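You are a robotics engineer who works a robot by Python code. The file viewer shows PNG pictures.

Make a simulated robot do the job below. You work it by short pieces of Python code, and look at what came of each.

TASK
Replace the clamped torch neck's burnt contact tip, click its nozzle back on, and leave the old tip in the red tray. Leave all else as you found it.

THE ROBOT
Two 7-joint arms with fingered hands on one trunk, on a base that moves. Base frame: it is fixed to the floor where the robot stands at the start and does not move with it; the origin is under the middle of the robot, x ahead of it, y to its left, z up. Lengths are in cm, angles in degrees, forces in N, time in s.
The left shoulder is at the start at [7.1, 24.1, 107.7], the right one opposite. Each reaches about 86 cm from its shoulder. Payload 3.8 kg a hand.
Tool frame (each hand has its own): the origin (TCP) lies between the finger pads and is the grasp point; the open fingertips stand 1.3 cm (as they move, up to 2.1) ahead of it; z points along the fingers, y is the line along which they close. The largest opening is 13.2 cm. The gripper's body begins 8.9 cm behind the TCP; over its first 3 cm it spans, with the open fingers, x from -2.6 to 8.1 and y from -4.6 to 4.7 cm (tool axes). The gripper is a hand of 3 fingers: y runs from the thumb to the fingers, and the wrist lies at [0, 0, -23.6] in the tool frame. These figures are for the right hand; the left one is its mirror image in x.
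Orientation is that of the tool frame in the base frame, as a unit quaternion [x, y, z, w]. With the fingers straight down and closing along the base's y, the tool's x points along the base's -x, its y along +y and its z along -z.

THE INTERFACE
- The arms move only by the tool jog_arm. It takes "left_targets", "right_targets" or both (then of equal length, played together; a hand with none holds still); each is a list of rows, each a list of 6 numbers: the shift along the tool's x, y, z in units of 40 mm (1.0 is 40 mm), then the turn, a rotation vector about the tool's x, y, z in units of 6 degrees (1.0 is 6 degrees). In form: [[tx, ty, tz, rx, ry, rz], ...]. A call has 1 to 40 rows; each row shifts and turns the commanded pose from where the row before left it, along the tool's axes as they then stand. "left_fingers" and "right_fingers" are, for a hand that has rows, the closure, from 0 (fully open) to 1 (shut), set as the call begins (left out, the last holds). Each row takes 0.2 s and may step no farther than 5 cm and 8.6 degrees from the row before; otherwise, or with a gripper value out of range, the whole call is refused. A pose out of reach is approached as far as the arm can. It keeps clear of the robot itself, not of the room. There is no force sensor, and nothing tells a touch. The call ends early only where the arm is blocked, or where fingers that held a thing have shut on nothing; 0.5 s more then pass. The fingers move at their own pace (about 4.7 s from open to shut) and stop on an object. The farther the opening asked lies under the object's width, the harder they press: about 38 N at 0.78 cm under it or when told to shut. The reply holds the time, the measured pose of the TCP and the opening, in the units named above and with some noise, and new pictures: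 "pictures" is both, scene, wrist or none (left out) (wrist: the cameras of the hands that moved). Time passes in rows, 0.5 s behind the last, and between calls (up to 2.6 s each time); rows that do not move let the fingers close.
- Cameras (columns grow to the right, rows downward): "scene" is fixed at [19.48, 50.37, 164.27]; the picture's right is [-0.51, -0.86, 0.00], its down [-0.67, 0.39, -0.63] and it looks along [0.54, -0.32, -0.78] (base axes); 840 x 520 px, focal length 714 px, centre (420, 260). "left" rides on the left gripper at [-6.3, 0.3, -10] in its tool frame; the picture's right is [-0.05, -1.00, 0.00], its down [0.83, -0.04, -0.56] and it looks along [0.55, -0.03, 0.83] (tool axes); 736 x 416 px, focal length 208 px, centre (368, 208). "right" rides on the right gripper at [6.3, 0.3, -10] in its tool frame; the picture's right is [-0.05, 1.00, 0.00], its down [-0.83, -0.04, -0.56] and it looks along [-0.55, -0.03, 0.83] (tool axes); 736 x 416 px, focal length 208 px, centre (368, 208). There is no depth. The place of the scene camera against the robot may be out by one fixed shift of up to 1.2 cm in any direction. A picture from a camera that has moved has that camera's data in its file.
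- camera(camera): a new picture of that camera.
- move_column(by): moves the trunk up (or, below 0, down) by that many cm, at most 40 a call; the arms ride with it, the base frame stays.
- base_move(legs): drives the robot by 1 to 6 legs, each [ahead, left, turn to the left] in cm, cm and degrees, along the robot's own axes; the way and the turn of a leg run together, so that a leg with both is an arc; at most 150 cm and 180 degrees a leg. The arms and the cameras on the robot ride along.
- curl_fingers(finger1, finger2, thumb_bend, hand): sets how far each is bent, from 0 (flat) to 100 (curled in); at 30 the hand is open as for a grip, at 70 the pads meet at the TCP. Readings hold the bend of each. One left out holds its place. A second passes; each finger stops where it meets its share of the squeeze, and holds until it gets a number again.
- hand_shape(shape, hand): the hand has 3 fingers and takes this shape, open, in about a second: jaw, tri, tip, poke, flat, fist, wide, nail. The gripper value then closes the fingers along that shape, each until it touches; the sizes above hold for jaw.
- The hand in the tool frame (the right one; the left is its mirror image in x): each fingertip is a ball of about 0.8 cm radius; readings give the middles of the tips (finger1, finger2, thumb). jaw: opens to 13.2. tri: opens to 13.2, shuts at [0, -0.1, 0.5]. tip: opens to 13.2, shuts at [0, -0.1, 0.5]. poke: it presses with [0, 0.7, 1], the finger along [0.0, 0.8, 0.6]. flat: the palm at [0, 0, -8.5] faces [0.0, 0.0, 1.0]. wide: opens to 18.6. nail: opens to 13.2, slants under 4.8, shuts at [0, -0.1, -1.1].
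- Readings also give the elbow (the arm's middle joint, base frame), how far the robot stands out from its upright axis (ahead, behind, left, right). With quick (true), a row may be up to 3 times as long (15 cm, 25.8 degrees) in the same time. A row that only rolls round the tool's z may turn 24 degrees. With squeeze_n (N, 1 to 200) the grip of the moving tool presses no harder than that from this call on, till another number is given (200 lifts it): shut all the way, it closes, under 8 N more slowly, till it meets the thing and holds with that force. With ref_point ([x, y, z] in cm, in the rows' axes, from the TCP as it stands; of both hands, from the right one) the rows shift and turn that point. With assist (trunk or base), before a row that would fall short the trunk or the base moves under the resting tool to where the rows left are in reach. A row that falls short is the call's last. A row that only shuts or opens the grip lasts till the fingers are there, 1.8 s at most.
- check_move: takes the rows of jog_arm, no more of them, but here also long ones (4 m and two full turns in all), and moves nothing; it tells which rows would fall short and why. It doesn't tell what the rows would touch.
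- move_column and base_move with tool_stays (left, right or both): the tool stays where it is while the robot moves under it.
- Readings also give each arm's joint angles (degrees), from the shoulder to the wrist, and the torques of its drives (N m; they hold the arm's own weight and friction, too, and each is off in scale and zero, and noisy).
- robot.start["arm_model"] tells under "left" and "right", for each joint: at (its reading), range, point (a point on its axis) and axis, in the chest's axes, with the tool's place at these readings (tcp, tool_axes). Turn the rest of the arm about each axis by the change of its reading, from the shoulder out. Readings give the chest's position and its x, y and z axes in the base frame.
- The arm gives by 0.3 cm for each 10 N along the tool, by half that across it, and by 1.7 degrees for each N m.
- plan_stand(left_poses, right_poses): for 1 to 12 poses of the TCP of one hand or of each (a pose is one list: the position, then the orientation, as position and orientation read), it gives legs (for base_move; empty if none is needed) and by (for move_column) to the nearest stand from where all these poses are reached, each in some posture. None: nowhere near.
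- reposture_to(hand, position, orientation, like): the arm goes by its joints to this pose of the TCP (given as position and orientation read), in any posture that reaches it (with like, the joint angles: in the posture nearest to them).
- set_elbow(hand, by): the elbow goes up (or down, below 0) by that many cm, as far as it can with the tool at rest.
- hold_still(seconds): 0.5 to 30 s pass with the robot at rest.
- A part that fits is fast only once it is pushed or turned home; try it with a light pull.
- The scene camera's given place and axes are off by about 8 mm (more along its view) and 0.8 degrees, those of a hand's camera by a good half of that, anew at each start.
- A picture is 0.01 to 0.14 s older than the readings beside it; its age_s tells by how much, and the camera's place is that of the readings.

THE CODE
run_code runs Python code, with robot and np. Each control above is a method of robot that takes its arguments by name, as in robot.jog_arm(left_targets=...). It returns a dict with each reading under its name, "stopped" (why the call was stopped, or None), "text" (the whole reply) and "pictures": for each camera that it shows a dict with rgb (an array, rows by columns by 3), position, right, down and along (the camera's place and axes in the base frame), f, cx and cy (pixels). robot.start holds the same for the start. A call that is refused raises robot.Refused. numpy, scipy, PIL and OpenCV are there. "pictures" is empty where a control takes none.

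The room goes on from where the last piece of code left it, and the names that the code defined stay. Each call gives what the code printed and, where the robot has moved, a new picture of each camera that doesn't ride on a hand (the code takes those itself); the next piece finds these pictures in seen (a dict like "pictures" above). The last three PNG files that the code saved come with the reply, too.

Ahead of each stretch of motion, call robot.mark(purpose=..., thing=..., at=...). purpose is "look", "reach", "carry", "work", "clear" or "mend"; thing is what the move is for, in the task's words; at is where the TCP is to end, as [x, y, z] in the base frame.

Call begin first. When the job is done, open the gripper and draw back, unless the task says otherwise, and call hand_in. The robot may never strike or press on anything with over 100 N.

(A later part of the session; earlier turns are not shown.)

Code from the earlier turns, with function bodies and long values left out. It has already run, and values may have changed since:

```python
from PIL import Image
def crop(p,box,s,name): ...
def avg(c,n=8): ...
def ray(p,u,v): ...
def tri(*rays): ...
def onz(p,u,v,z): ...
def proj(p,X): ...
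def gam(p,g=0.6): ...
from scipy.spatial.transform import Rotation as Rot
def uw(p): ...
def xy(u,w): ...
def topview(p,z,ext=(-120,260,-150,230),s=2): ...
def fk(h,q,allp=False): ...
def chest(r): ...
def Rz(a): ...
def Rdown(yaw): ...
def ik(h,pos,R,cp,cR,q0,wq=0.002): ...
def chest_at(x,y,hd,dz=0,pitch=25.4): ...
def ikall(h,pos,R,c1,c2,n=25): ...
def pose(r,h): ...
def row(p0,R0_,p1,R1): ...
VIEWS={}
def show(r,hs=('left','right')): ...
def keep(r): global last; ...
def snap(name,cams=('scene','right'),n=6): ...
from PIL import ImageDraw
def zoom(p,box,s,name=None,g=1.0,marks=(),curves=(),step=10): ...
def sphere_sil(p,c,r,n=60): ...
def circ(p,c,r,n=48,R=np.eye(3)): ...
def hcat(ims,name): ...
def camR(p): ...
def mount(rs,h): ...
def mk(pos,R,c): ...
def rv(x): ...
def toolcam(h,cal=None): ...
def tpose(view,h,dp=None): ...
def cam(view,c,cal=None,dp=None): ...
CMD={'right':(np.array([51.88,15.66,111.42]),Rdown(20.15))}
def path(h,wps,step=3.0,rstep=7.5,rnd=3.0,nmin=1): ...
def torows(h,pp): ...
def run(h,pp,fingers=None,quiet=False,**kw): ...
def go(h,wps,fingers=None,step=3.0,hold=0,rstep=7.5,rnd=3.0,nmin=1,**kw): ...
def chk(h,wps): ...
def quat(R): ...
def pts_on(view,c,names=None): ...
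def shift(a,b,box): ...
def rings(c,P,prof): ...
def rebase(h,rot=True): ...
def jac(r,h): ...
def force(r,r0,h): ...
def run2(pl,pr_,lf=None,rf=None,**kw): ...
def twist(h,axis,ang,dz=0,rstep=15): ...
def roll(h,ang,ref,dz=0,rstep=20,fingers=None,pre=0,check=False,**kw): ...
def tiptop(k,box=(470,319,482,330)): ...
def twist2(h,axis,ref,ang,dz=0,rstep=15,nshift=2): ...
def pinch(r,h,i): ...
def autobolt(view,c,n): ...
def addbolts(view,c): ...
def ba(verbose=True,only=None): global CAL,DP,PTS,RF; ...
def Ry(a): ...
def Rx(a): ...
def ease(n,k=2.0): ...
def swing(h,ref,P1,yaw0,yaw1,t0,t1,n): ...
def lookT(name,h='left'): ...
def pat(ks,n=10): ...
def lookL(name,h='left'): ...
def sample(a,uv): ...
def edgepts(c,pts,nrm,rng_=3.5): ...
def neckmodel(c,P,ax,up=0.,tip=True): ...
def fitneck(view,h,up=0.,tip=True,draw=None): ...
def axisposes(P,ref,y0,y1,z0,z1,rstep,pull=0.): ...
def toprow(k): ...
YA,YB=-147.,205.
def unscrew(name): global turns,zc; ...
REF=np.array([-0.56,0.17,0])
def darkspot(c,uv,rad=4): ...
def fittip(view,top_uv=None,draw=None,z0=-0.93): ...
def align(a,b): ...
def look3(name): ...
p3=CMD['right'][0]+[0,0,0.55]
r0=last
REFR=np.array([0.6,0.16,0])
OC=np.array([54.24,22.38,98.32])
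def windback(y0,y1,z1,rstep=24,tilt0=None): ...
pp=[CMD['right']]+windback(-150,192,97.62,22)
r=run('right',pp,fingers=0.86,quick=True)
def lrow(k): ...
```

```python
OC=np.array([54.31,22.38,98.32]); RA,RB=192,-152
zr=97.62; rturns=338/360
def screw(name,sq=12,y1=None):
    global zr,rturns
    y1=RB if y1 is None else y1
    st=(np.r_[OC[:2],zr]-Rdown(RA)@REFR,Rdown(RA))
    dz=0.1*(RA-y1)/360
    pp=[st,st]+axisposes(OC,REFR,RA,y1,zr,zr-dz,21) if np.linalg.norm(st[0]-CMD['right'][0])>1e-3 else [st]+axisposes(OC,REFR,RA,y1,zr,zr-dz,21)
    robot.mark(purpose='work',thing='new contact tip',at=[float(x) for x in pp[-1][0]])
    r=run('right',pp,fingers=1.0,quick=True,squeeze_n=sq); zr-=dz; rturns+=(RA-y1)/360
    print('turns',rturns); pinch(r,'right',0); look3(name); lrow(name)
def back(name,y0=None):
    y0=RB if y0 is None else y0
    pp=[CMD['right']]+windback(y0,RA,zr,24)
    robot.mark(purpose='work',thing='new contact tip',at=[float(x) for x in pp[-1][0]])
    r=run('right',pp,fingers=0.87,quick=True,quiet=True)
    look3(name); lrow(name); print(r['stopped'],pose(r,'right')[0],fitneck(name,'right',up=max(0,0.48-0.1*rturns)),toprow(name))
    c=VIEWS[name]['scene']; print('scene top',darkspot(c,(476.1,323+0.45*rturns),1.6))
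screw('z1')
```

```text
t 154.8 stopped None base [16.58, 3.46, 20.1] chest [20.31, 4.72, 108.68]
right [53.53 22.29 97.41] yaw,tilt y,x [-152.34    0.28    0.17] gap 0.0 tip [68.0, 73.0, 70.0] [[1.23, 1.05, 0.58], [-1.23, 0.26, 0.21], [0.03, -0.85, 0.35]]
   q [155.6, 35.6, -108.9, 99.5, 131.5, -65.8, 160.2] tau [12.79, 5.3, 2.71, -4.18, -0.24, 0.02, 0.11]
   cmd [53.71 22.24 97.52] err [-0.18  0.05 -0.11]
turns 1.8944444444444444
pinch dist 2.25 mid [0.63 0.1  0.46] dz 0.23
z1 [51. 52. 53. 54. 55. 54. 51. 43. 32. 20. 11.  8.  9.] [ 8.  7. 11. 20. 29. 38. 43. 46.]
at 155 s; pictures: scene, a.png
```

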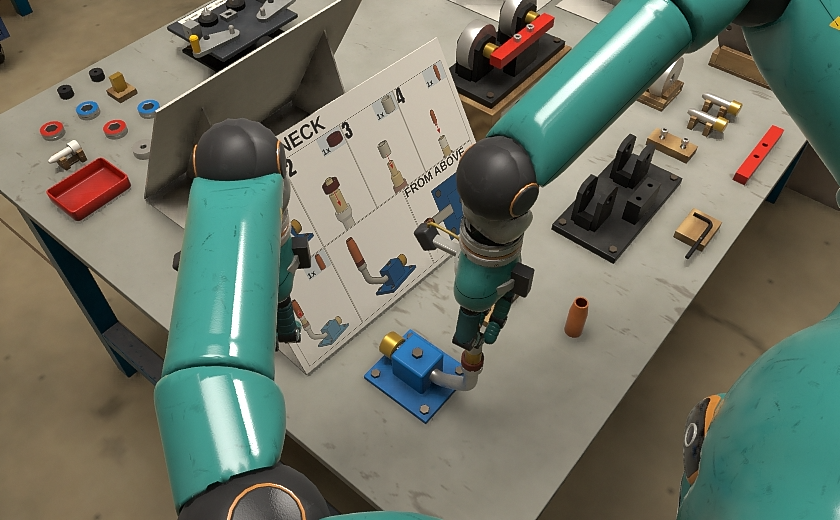

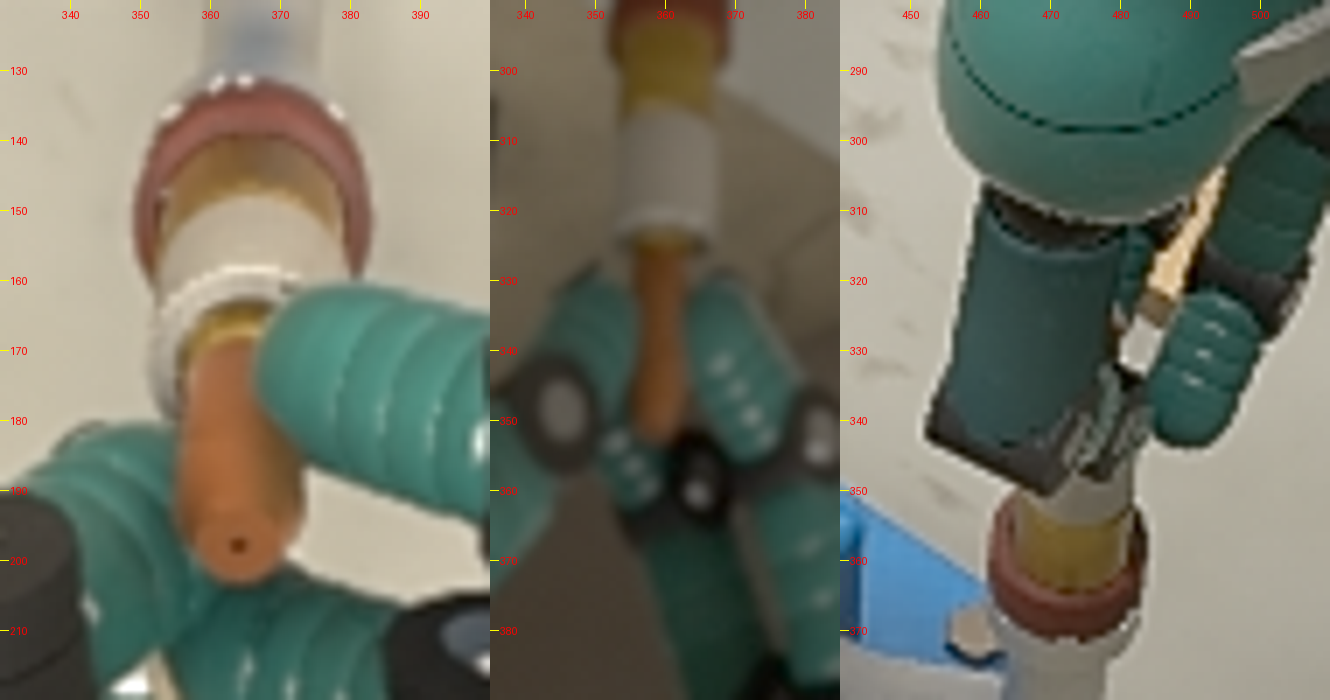

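```python
back('z2a')
pat(['z1a','z2a'])
hcat([zoom(VIEWS[k]['right'],(340,135,385,210),9,g=.8) for k in ['z1a','z2a']]+[zoom(VIEWS[k]['scene'],(466,316,486,346),20,g=.7) for k in ['z1a','z2a']],'b.png')
```

```text
z2a [54. 55. 55. 56. 57. 56. 52. 44. 36. 28. 24. 18. 15.] [ 8.  8. 11. 20. 29. 38. 44. 47.]
None [53.69 22.29 97.37] (array([ 0.78,  0.14, -1.09]), array([ 0.55, -0.  , -0.95])) [186 192 177  83  67  68  64  60  62  74  81  82  76  97  74  68  67  67]
scene top (np.float64(476.468954248366), np.float64(324.30882352941177))
322 156 147 148 148 149  70  72  79  75  65  40  30 | 150 150 152 146 159 120  79  83  78  57  34  26
323 150 148 154 162 111  80  81  38  86  74  66  26 | 152 152 155 168 127  83  82  81  83  83  40  23
324 150 153 164 118  86  88  88  92  90  82  87  31 | 154 155 165 128  99  95  95  57  93  85  39  26
325 153 160 164  86  85  85  85  83  80  57  74  80 | 156 159 161 102  87  92 103  91  93  66  28  29
326 155 163 151  76  84  80  72  69  66  48  42  75 | 156 166 159  82  84  78  76  72  65  39  23  24
327 156 167 128  72  82  78  70  68  66  50  37  64 | 156 168 132  73  81  72  68  68  65  48  23  52
328 155 170 118  72  81  77  69  68  66  54  38 118 | 155 171 122  72  78  70  67  67  64  50  35 141
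329 155 172 103  72  81  75  70  69  66  54  42 159 | 154 173 108  71  72  65  65  68  66  51  36 155
330 156 173 106  76  81  74  71  70  66  54  42 150 | 156 174 109  72  69  64  66  69  68  52  37 151
331 156 176  75  76  81  74  72  72  69  56  48 172 | 156 178  81  69  68  64  66  71  69  53  44 173
332 156 179  73  77  79  72  71  73  70  56  54 171 | 166 191  84  69  66  62  65  72  68  55  48 172
333 174 183  74  78  78  72  71  72  68  57  93 171 | 131  70  81  70  64  60  64  70  69  56  90 170
334 164 160  71  77  78  73  72  72  70  58  68 119 |  34  59  84  70  64  60  66  70  69  58  68 131
335 160 172  78  78  74  71  72  73  70  63  86  90 |  37 124  84  69  63  63  67  70  68  61  82 105
336  31  96  92  79  75  72  72  74  69  65  76  71 |  12  34  77  69  62  63  68  72  67  63  69  85
337   6  25  68  81  73  66  68  71  67  65  68  48 |  16  19  28  59  61  61  66  70  66  66  67  55
338  14  14  24  58  72  68  71  72  64  74  71  31 |  16  18  16  26  56  59  63  68  63  67  70  29
339  14  20  17  25  51  62  68  71  59  81  62  27 |  18  23  23  20  28  75  62  64  62  79  63  25
340  16  17  21  22  24  45  73  52  67  72  47  39 |  21  22  22  20  42  62  58  53  67  72  49  40
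341  18  20  22  20  20  63  33  39  52  56  30  77 |  18  20  20  18  30  48  31  40  50  54  32  73
342  16  21  22  22  17  61  70  38  43  22  86  83 |  45  45  18  16  48  55  60  38  42  22  82  77
at 159 s; pictures: scene, a.png, b.png
```

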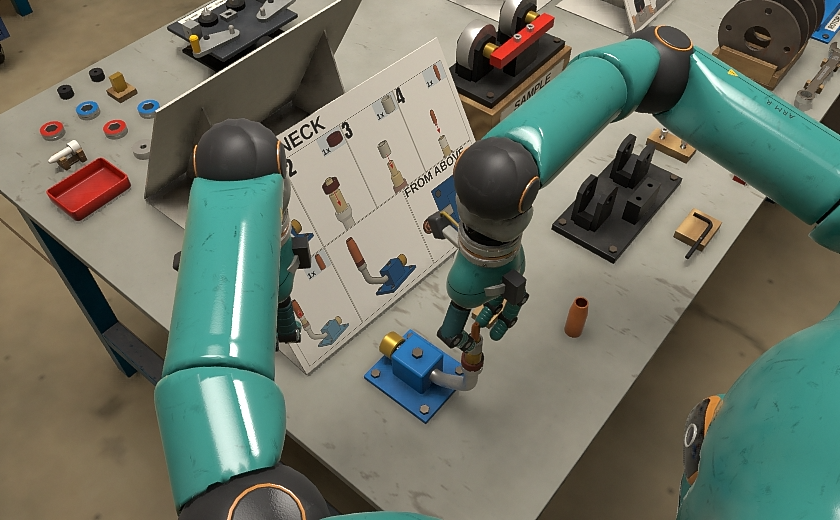

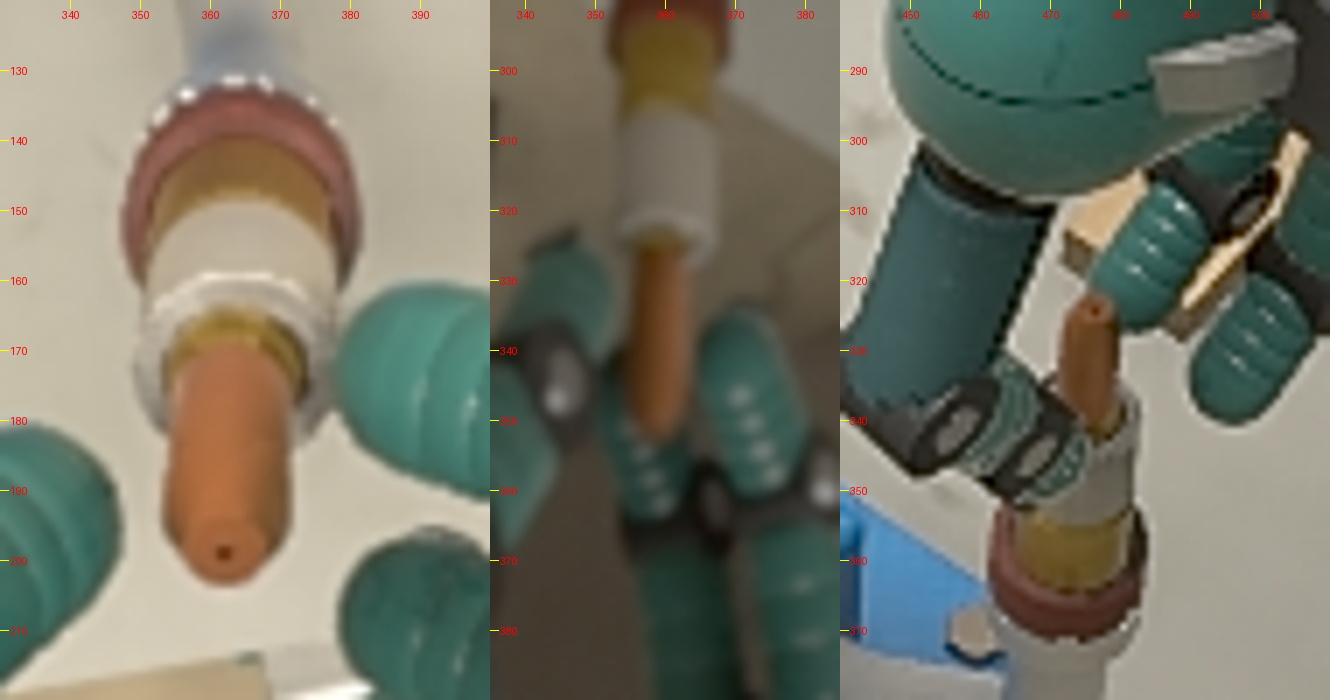

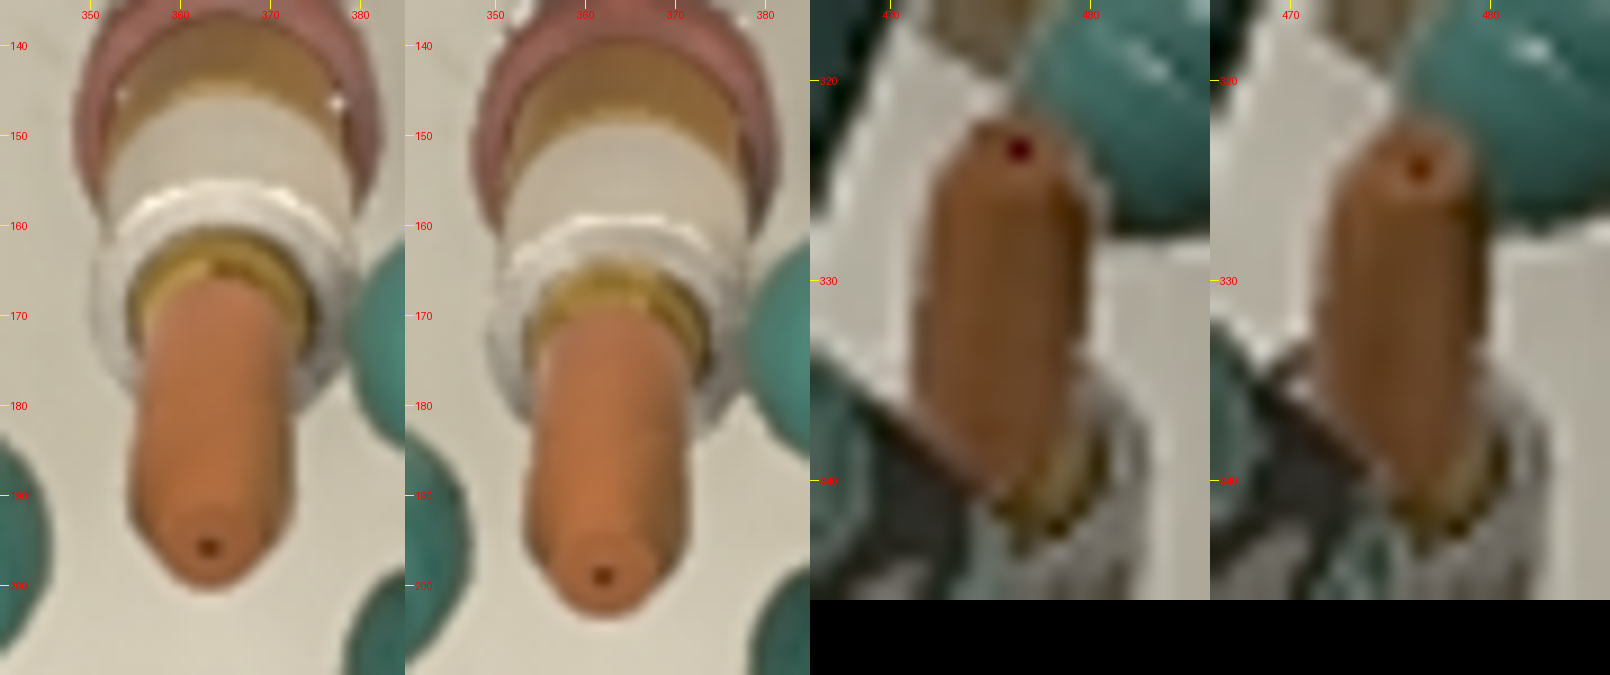

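```python
screw('z2')
zr+=0.05
if last['stopped'] is None: back('z3a')
hcat([zoom(VIEWS[k]['right'],(340,135,385,210),7,g=.8) for k in ['z2','z3a']]+[zoom(VIEWS[k]['scene'],(466,316,486,346),17,g=.7) for k in ['z2a','z3a']],'b.png')
pat(['z2a','z3a'])
```

```text
t 164.5 stopped None base [16.58, 3.46, 20.1] chest [20.44, 4.7, 108.71]
right [53.69 22.34 97.26] yaw,tilt y,x [-152.34   -0.2     0.17] gap 0.0 tip [68.0, 73.0, 70.0] [[1.19, 1.11, 0.54], [-1.18, 0.18, 0.17], [0.0, -0.67, 0.43]]
   q [154.8, 35.7, -107.6, 99.6, 130.0, -66.7, 161.4] tau [12.26, 5.82, 3.3, -3.41, -0.61, -0.19, 0.04]
   cmd [53.71 22.24 97.43] err [-0.02  0.1  -0.17]
turns 2.85
pinch dist 2.14 mid [0.59 0.22 0.48] dz 0.11
z2 [47. 48. 48. 49. 49. 45. 36. 28. 19. 12.  9. 10. 17.] [ 7.  7.  9. 15. 25. 36. 42. 44.]
z3a [52. 53. 53. 54. 54. 51. 44. 36. 25. 15. 13. 19. 25.] [ 8.  7. 11. 19. 28. 37. 43. 45.]
None [53.52 22.42 97.32] (array([ 0.87,  0.22, -1.26]), array([ 0.69,  0.16, -1.  ])) [184 192 193  89  58  58  69  69  73  66  82  91  68 103  95  73  72  72]
scene top (np.float64(476.4166666666667), np.float64(324.5))
322 150 150 152 146 159 120  79  83  78  57  34  26 | 148 146 149 146 154 144  89  75  62  50  37  32
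323 152 152 155 168 127  83  82  81  83  83  40  23 | 150 148 151 154 151  78  88  93  88  73  38  29
324 154 155 165 128  99  95  95  57  93  85  39  26 | 152 152 158 157 107  90  91  45  99  88  42  29
325 156 159 161 102  87  92 103  91  93  66  28  29 | 154 157 159 117  94 100 102 104 102  85  50  28
326 156 166 159  82  84  78  76  72  65  39  23  24 | 154 162 169  94  86  85  96  95  85  48  59  34
327 156 168 132  73  81  72  68  68  65  48  23  52 | 154 166 134  75  82  77  73  72  69  49  51  36
328 155 171 122  72  78  70  67  67  64  50  35 141 | 156 170 123  71  79  75  72  72  68  54  44  31
329 154 173 108  71  72  65  65  68  66  51  36 155 | 156 173 109  68  78  72  70  73  68  54  46 134
330 156 174 109  72  69  64  66  69  68  52  37 151 | 156 175 112  68  75  70  70  72  69  56  46 164
331 156 178  81  69  68  64  66  71  69  53  44 173 | 155 178  83  68  74  70  71  73  70  57  48 179
332 166 191  84  69  66  62  65  72  68  55  48 172 | 158 181  84  69  71  70  71  73  72  57  51 176
333 131  70  81  70  64  60  64  70  69  56  90 170 | 158 152  82  72  71  70  72  74  71  57  94 176
334  34  59  84  70  64  60  66  70  69  58  68 131 | 124 133  83  72  69  68  71  73  71  59  65 114
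335  37 124  84  69  63  63  67  70  68  61  82 105 | 133 164  88  74  71  69  71  75  72  62  81  84
336  12  34  77  69  62  63  68  72  67  63  69  85 |  76 115  88  76  72  68  72  76  71  63  69  71
337  16  19  28  59  61  61  66  70  66  66  67  55 |  73 127  92  75  69  66  72  74  70  63  69  45
338  16  18  16  26  56  59  63  68  63  67  70  29 |  24  65 110  74  66  66  72  75  68  63  74  27
339  18  23  23  20  28  75  62  64  62  79  63  25 |  22  31  70  86  64  63  69  71  64  66  64  23
340  21  22  22  20  42  62  58  53  67  72  49  40 |  23  29  28  77  60  58  71  73  74  73  48  37
341  18  20  20  18  30  48  31  40  50  54  32  73 |  24  24  20  25  68  42  47  42  54  61  30  72
342  45  45  18  16  48  55  60  38  42  22  82  77 |  20  22  21  20  56  56  41  46  53  23  75  78
at 169 s; pictures: scene, a.png, b.png
```

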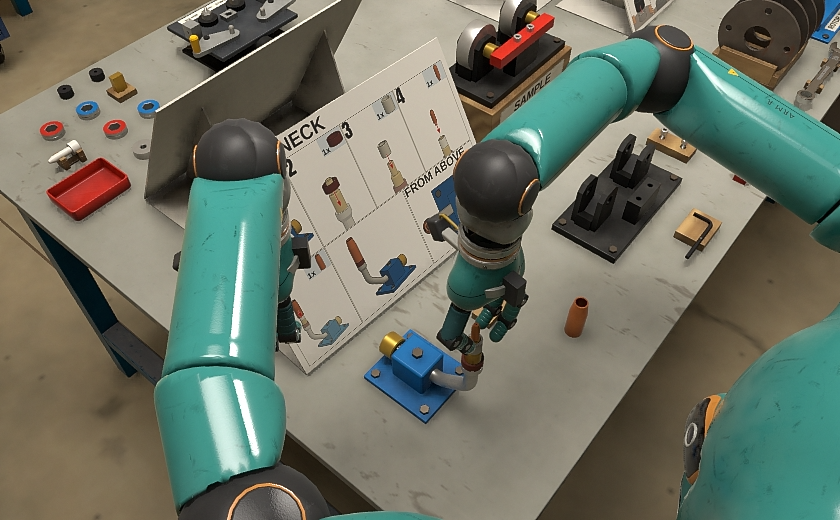

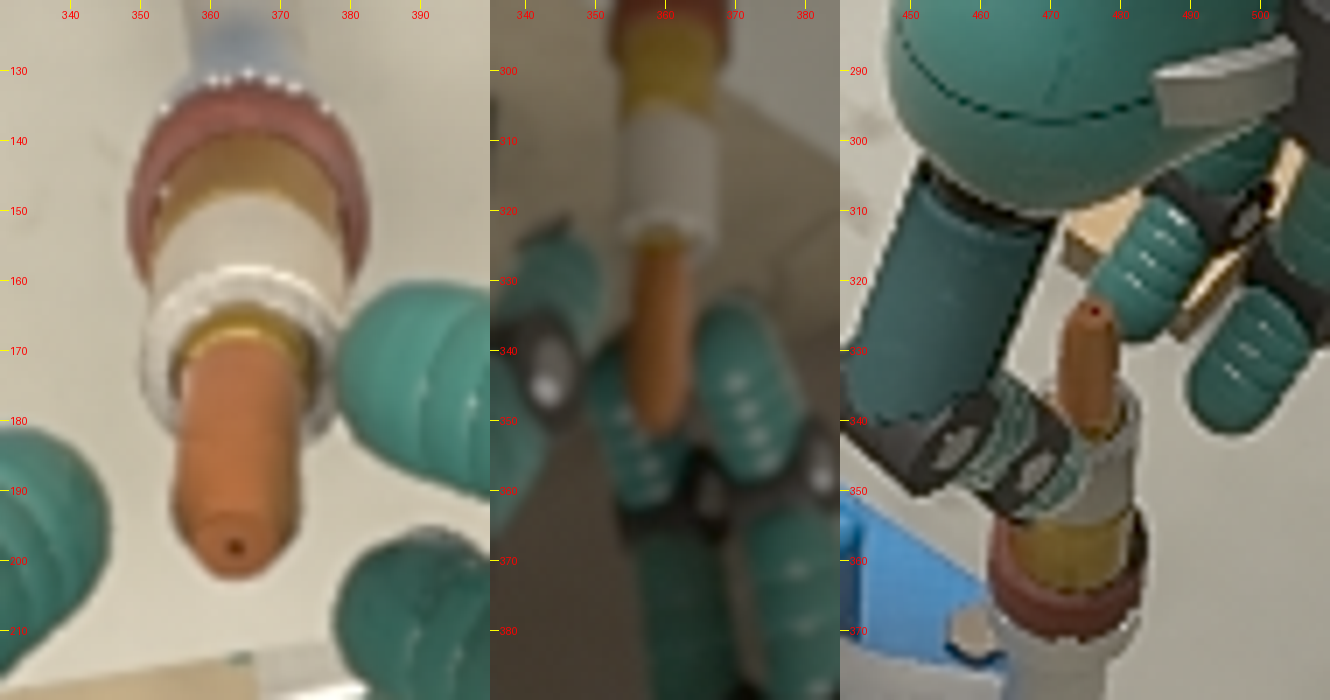

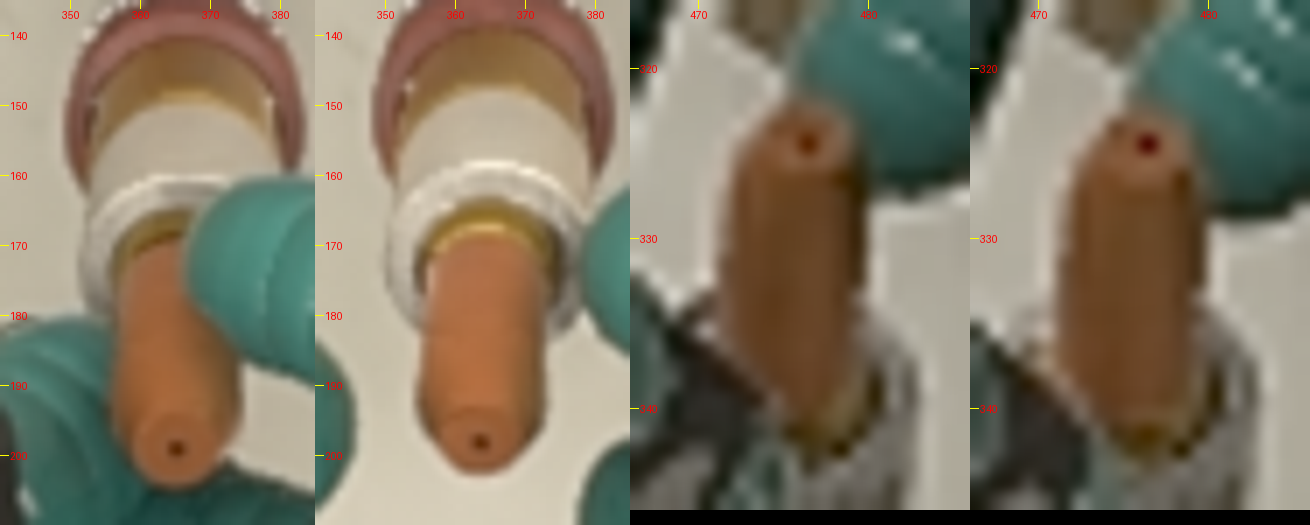

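```python
screw('z3')
print(last['right_joint torques'])
```

```text
t 174.2 stopped None base [16.58, 3.46, 20.1] chest [20.43, 4.71, 108.72]
right [53.58 22.3  97.21] yaw,tilt y,x [-152.46    0.3     0.28] gap 0.0 tip [68.0, 73.0, 71.0] [[1.23, 1.02, 0.53], [-1.23, 0.14, 0.32], [-0.03, -0.71, 0.46]]
   q [153.7, 36.1, -106.7, 99.8, 129.3, -66.9, 161.8] tau [12.52, 5.67, 3.77, -3.55, -0.49, 0.15, 0.05]
   cmd [53.71 22.24 97.38] err [-0.13  0.06 -0.17]
turns 3.805555555555556
pinch dist 2.14 mid [0.6  0.16 0.49] dz 0.07
z3 [46. 47. 48. 49. 48. 44. 36. 24. 14. 10. 12. 16. 14.] [ 7.  6.  9. 14. 24. 35. 42. 44.]
[12.52, 5.67, 3.77, -3.55, -0.49, 0.15, 0.05]
at 174 s; pictures: scene, a.png
```

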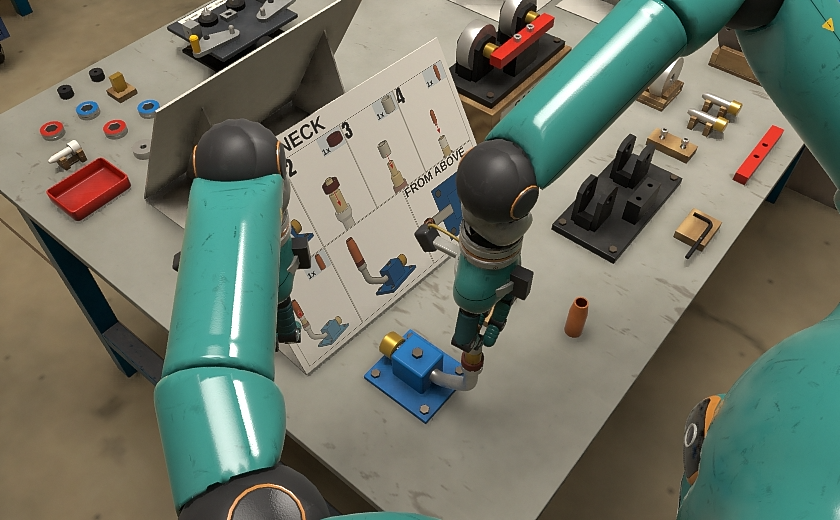

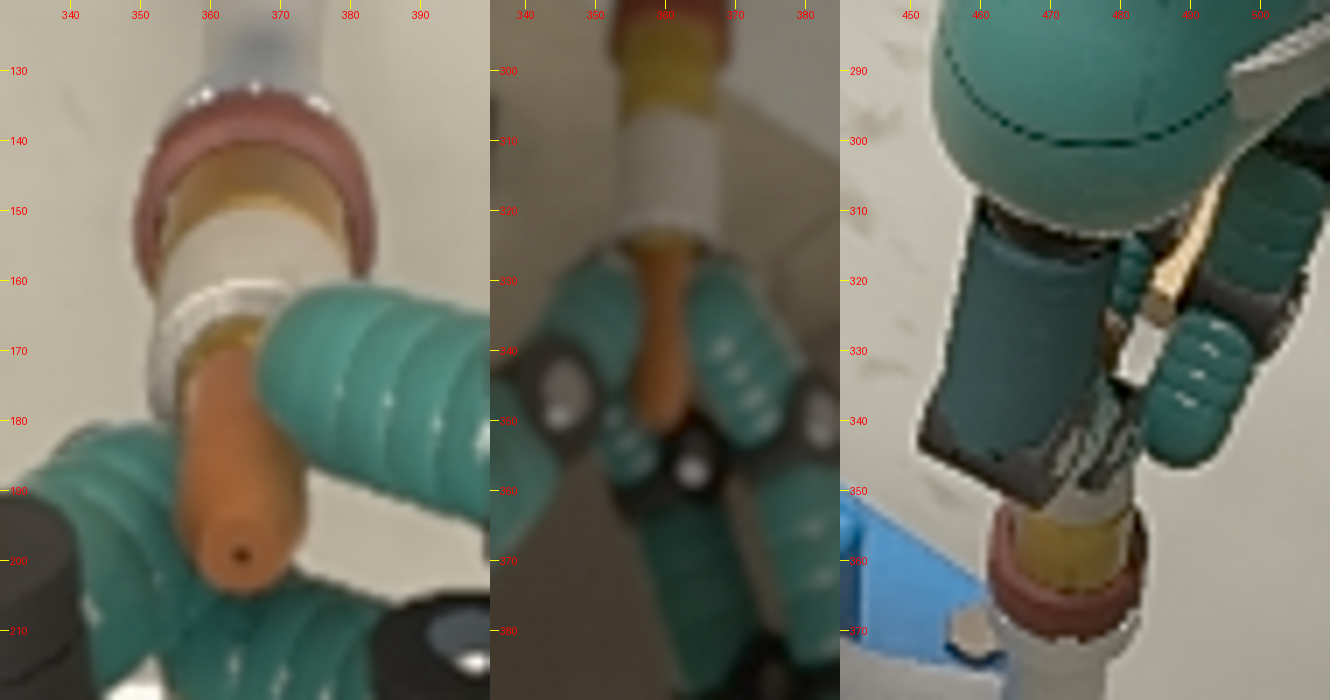

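```python
zr+=0.08
back('z4a')
print([k for k in VIEWS])
hcat([zoom(VIEWS[k]['right'],(340,135,385,210),7,g=.8) for k in ['z3a','z4a']]+[zoom(VIEWS[k]['scene'],(466,316,486,346),17,g=.7) for k in ['z3a','z4a']],'b.png')
pat(['z3a','z4a'])
```

```text
z4a [50. 51. 51. 50. 48. 42. 34. 24. 19. 18. 15. 17. 26.] [ 8.  7.  9. 17. 26. 36. 43. 46.]
None [53.68 22.38 97.32] (array([ 0.8 ,  0.24, -1.22]), array([ 0.54,  0.09, -1.  ])) [183 190 176  85  56  69  69  59  49  45  63  92  86  95 110  81  70  70]
scene top (np.float64(476.38709677419354), np.float64(324.9274193548387))
['A', '0', 'B', 'C', 'D', 'E', 'F', 'G', 'H', 'I', 'J', 'K', 'L', 'M', 'N', 'O', 'P', 'Q', 'R', 'S', 'T', 'U', 'U2', 'V', 'W', 'X', 'Y', 'Z', 'a1', 'b1', 'c1', 'd1', 'e1', 'f1', 'g1', 'h1', 'i1', 'j1', 'k1', 'l1', 'm1', 'n1', 'o1', 'p1a', 'p1', 'q1a', 'q1', 'r1a', 'r1', 's1a', 's1', 't1', 'u1', 'v1', 'w1', 'x1', 'x2', 'y1', 'y2', 'y3', 'y4', 'z1a', 'z1', 'z2a', 'z2', 'z3a', 'z3', 'z4a']
322 148 146 149 146 154 144  89  75  62  50  37  32 | 150 149 150 145 154 103  62  64  52  45  38  32
323 150 148 151 154 151  78  88  93  88  73  38  29 | 150 150 152 149 168 111  91  93  86  62  37  30
324 152 152 158 157 107  90  91  45  99  88  42  29 | 152 152 158 167 133  94  92  81 101  93  44  28
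325 154 157 159 117  94 100 102 104 102  85  50  28 | 154 158 164 107 103 106 107  83 105  98  62  26
326 154 162 169  94  86  85  96  95  85  48  59  34 | 154 161 169 110  90  96 110 109 108  74  75  36
327 154 166 134  75  82  77  73  72  69  49  51  36 | 155 166 140  89  91  78  83  79  66  48  62  70
328 156 170 123  71  79  75  72  72  68  54  44  31 | 154 170 126  75  84  75  70  70  67  53  50  28
329 156 173 109  68  78  72  70  73  68  54  46 134 | 154 173 111  72  80  74  70  70  66  54  45  96
330 156 175 112  68  75  70  70  72  69  56  46 164 | 155 175 108  73  79  74  70  70  67  54  50 180
331 155 178  83  68  74  70  71  73  70  57  48 179 | 156 177  82  72  76  73  71  72  68  56  49 187
332 158 181  84  69  71  70  71  73  72  57  51 176 | 158 183  81  73  75  70  71  73  68  55  51 178
333 158 152  82  72  71  70  72  74  71  57  94 176 | 159 152  81  74  73  70  71  74  70  58  98 180
334 124 133  83  72  69  68  71  73  71  59  65 114 | 124 132  80  76  73  70  70  72  68  59  67 114
335 133 164  88  74  71  69  71  75  72  62  81  84 | 134 163  86  77  73  68  70  73  71  63  84  82
336  76 115  88  76  72  68  72  76  71  63  69  71 |  76 116  88  77  72  67  70  73  71  62  71  69
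337  73 127  92  75  69  66  72  74  70  63  69  45 |  69 115  94  78  70  68  71  73  71  66  68  40
338  24  65 110  74  66  66  72  75  68  63  74  27 |  22  57 114  78  69  67  71  72  70  65  74  24
339  22  31  70  86  64  63  69  71  64  66  64  23 |  21  22  62  82  66  64  68  71  66  62  64  19
340  23  29  28  77  60  58  71  73  74  73  48  37 |  22  19  23  50  63  64  68  70  63  66  52  34
341  24  24  20  25  68  42  47  42  54  61  30  72 |  22  23  22  23  67  77  81  79  70  61  31  69
342  20  22  21  20  56  56  41  46  53  23  75  78 |  22  23  23  16  50  45  47  53  49  24  81  77
at 179 s; pictures: scene, a.png, b.png
```

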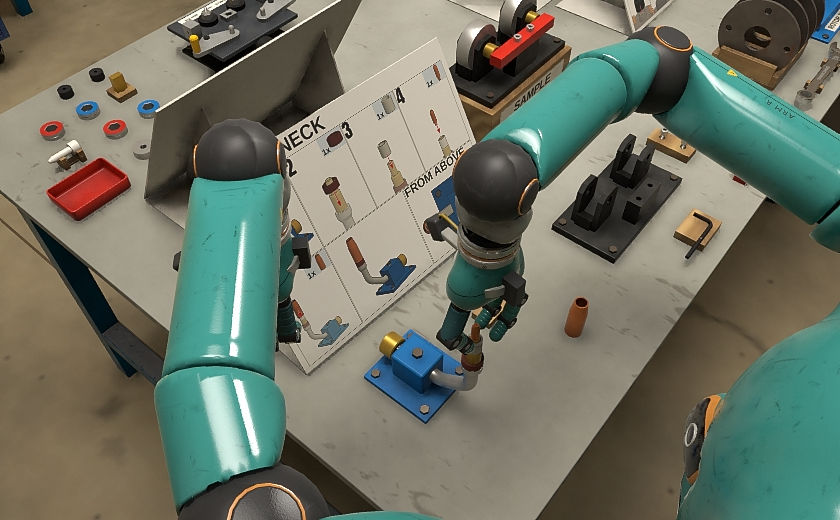

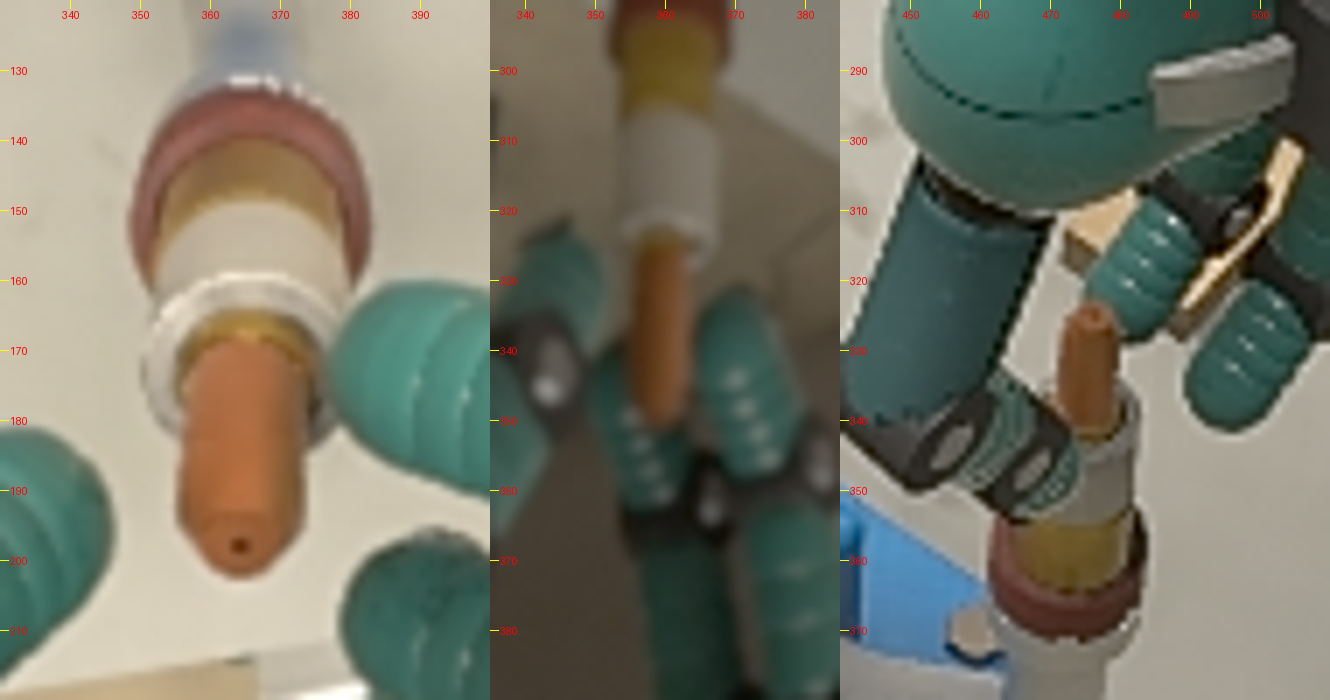

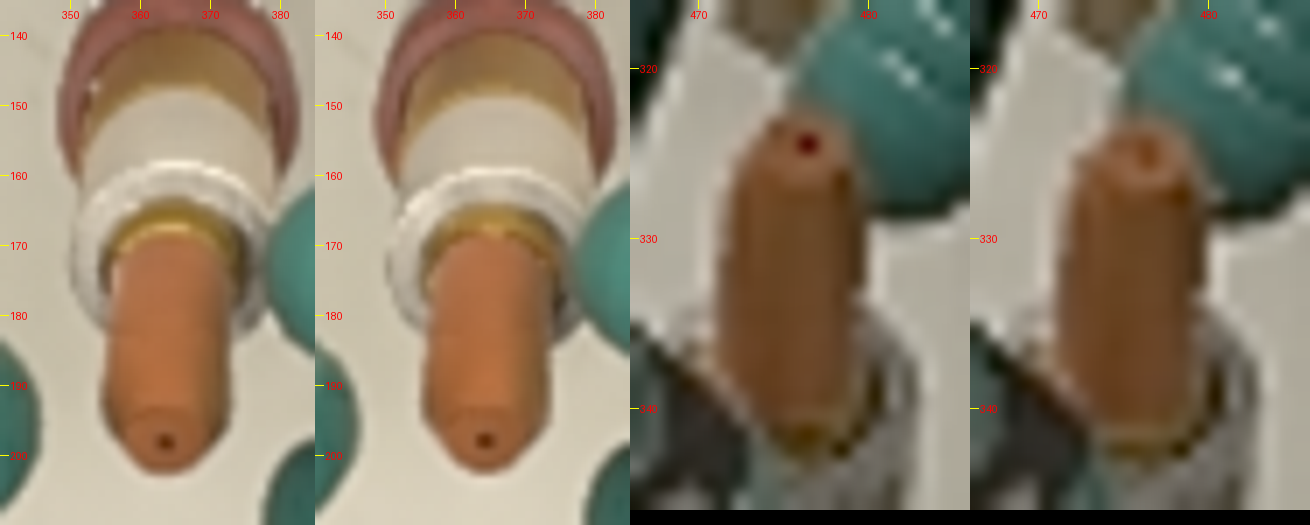

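```python
ks=[k for k in VIEWS if 'scene' in VIEWS[k]]
ims=[]
for k in ks[6:46]:
    im=zoom(VIEWS[k]['scene'],(466,316,486,348),6,g=.7,step=100); ImageDraw.Draw(im).text((2,2),k,fill='red'); ims.append(im)
rows=[hcat(ims[i:i+10],None) for i in range(0,len(ims),10)]
o=Image.new('RGB',(rows[0].width,sum(r_.height for r_ in rows)))
for i,r_ in enumerate(rows): o.paste(r_,(0,i*r_.height))
o.save('a.png')
```

```text
at 179 s; pictures: a.png
```

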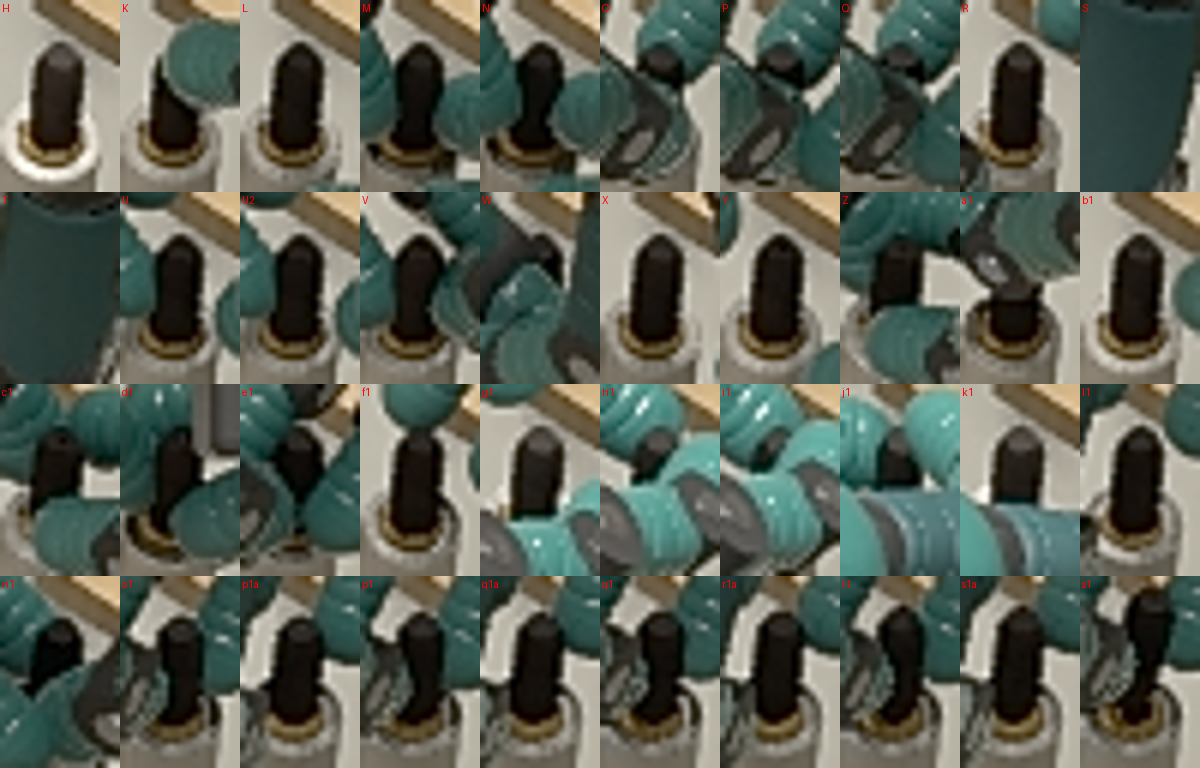

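```python
hcat([zoom(VIEWS[k]['scene'],(468,320,484,346),16,g=.7) for k in ['L','p1a','q1a','z4a','z3a']],'a.png')
pat(['L','p1a','z4a'])
```

```text
322 161 159 158 150 145 141 153 140 147 110  63  67 | 112 176 176 145 146 136 101  82 114  39  27  24 | 150 149 150 145 154 103  62  64  52  45  38  32
323 161 159 158 155 172  93  24  19  76 120 115  77 | 180 172 171 156 128  26  10   9  16  17  28  24 | 150 150 152 149 168 111  91  93  86  62  37  30
324 162 162 166 177  94  15   9  10  10  70 135 131 | 172 169 181 139  28  12  22  32  15  12  21  24 | 152 152 158 167 133  94  92  81 101  93  44  28
325 164 166 172  94  15  12  19  18  12  10  76 130 | 169 171 156  31   0  24  22  21  21  15   4  25 | 154 158 164 107 103 106 107  83 105  98  62  26
326 166 172 173  30   0  19  21  21  22   5  26 158 | 168 174 184  29   2  12  22  21  18   5   0  19 | 154 161 169 110  90  96 110 109 108  74  75  36
327 166 177 110  12   9  11  12  16  14   5  13 118 | 168 180 112  12   4   8   5   6   6   6   0  13 | 155 166 140  89  91  78  83  79  66  48  62  70
328 168 184  99  10  10  11  11   9  11   6  14 121 | 168 185 100   9   4   6   7   6   7   7   1   7 | 154 170 126  75  84  75  70  70  67  53  50  28
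329 168 188  76   3  10  10  11   9   9   4  24 161 | 169 190  76   3   4   7   6   6   6   4   0  30 | 154 173 111  72  80  74  70  70  66  54  45  96
330 169 192  83   6  10  10  10   9   7   2  22 154 | 169 194  83   5   5   6   5   6   6   2  32 187 | 155 175 108  73  79  74  70  70  67  54  50 180
331 170 201  34   0  10  10   9   9   7   0  30 187 | 170 202  34   0   4   5   6   7   6   0  35 208 | 156 177  82  72  76  73  71  72  68  56  49 187
332 176 211  36   5   8   9  10   8   6   0  31 190 | 183 222  39   0   5   5   6   6   6   0  34 196 | 158 183  81  73  75  70  71  73  68  55  51 178
333 141 155  22   8  12  10   7   7   4   4  77 182 | 150  60   0   4   6   5   7   7   6   8  90 199 | 159 152  81  74  73  70  71  74  70  58  98 180
334 110 109  12   9  12  10  10   6   4   4  76 181 |  32   0   0   4   5   5   7   7   7   0  15 101 | 124 132  80  76  73  70  70  72  68  59  67 114
335 128 146  23   8  11  10  10   6   4   0  68 183 |  42  22   3   6   5   5   7   8   8   2   8  29 | 134 163  86  77  73  68  70  73  71  63  84  82
336  75  70   6   8  10   9   9   7   4  18 122 170 |  29  35   3   6   6   6   6   8   7  11  93  70 |  76 116  88  77  72  67  70  73  71  62  71  69
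337  34  61   7   9   9   9   7   7   6   0  46 145 |  32  36   2   6   6   7   7   7   6   4  59 106 |  69 115  94  78  70  68  71  73  71  66  68  40
338  70  70   8   9   8   8   8   7   7   7  66 112 |  32  29  10   3   8   7   6   8   4   6  49 108 |  22  57 114  78  69  67  71  72  70  65  74  24
339  75 104  23   5   8   7   6   7   5  12  60  91 |  30  60  81  18   3   6   6   4  10  45  67 103 |  21  22  62  82  66  64  68  71  66  62  64  19
340  70  96  84  22   4   5   3   7  12  65  51  90 |  42  92 110  80  22  14  12  20  70  91  50  94 |  22  19  23  50  63  64  68  70  63  66  52  34
341 107  62 100  93  31  33  33  61  58  80  35 121 |  35  82  72  86 101  98  91 101  82  65  55 116 |  22  23  22  23  67  77  81  79  70  61  31  69
342 157  89  36  51  64  71  69  63  46  27 103 124 |  38  97  55  46  62  66  63  62  42  45 127 147 |  22  23  23  16  50  45  47  53  49  24  81  77
at 179 s; pictures: a.png
```

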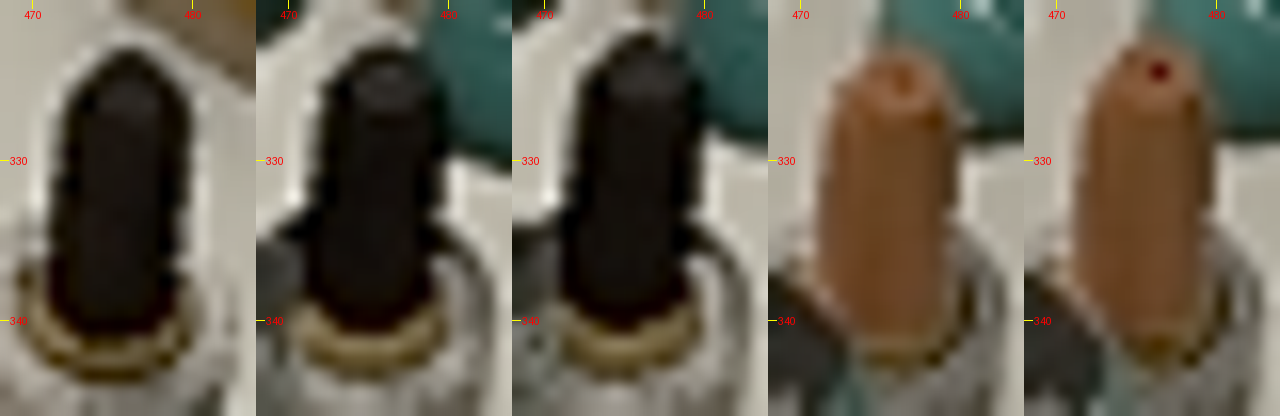

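```python
screw('z4',sq=16,y1=-30)
print(darkspot(VIEWS['z4']['scene'],(476.1,325.1),1.6))
```

```text
t 183.0 stopped None base [16.58, 3.46, 20.1] chest [20.51, 4.8, 108.65]
right [55.27 21.89 97.01] yaw,tilt y,x [-30.74   0.02   0.36] gap 0.0 tip [69.0, 72.0, 70.0] [[1.17, 1.01, 0.42], [-1.26, 0.32, 0.22], [0.01, -0.14, 0.21]]
   q [138.3, 39.1, -87.9, 99.0, 114.4, -81.3, 47.2] tau [13.57, 1.45, 7.47, 0.83, 2.4, 0.74, 0.07]
   cmd [54.75 21.94 97.4 ] err [ 0.52 -0.05 -0.39]
turns 4.4222222222222225
pinch dist 1.63 mid [0.59 0.43 0.32] dz 0.21
z4 [17. 18. 17. 17. 16. 15. 15. 17. 18. 16. 12. 11. 11.] [ 8.  8.  8.  9. 11. 21. 33. 37.]
(np.float64(476.3988095238095), np.float64(325.24107142857144))
at 183 s; pictures: scene, a.png
```

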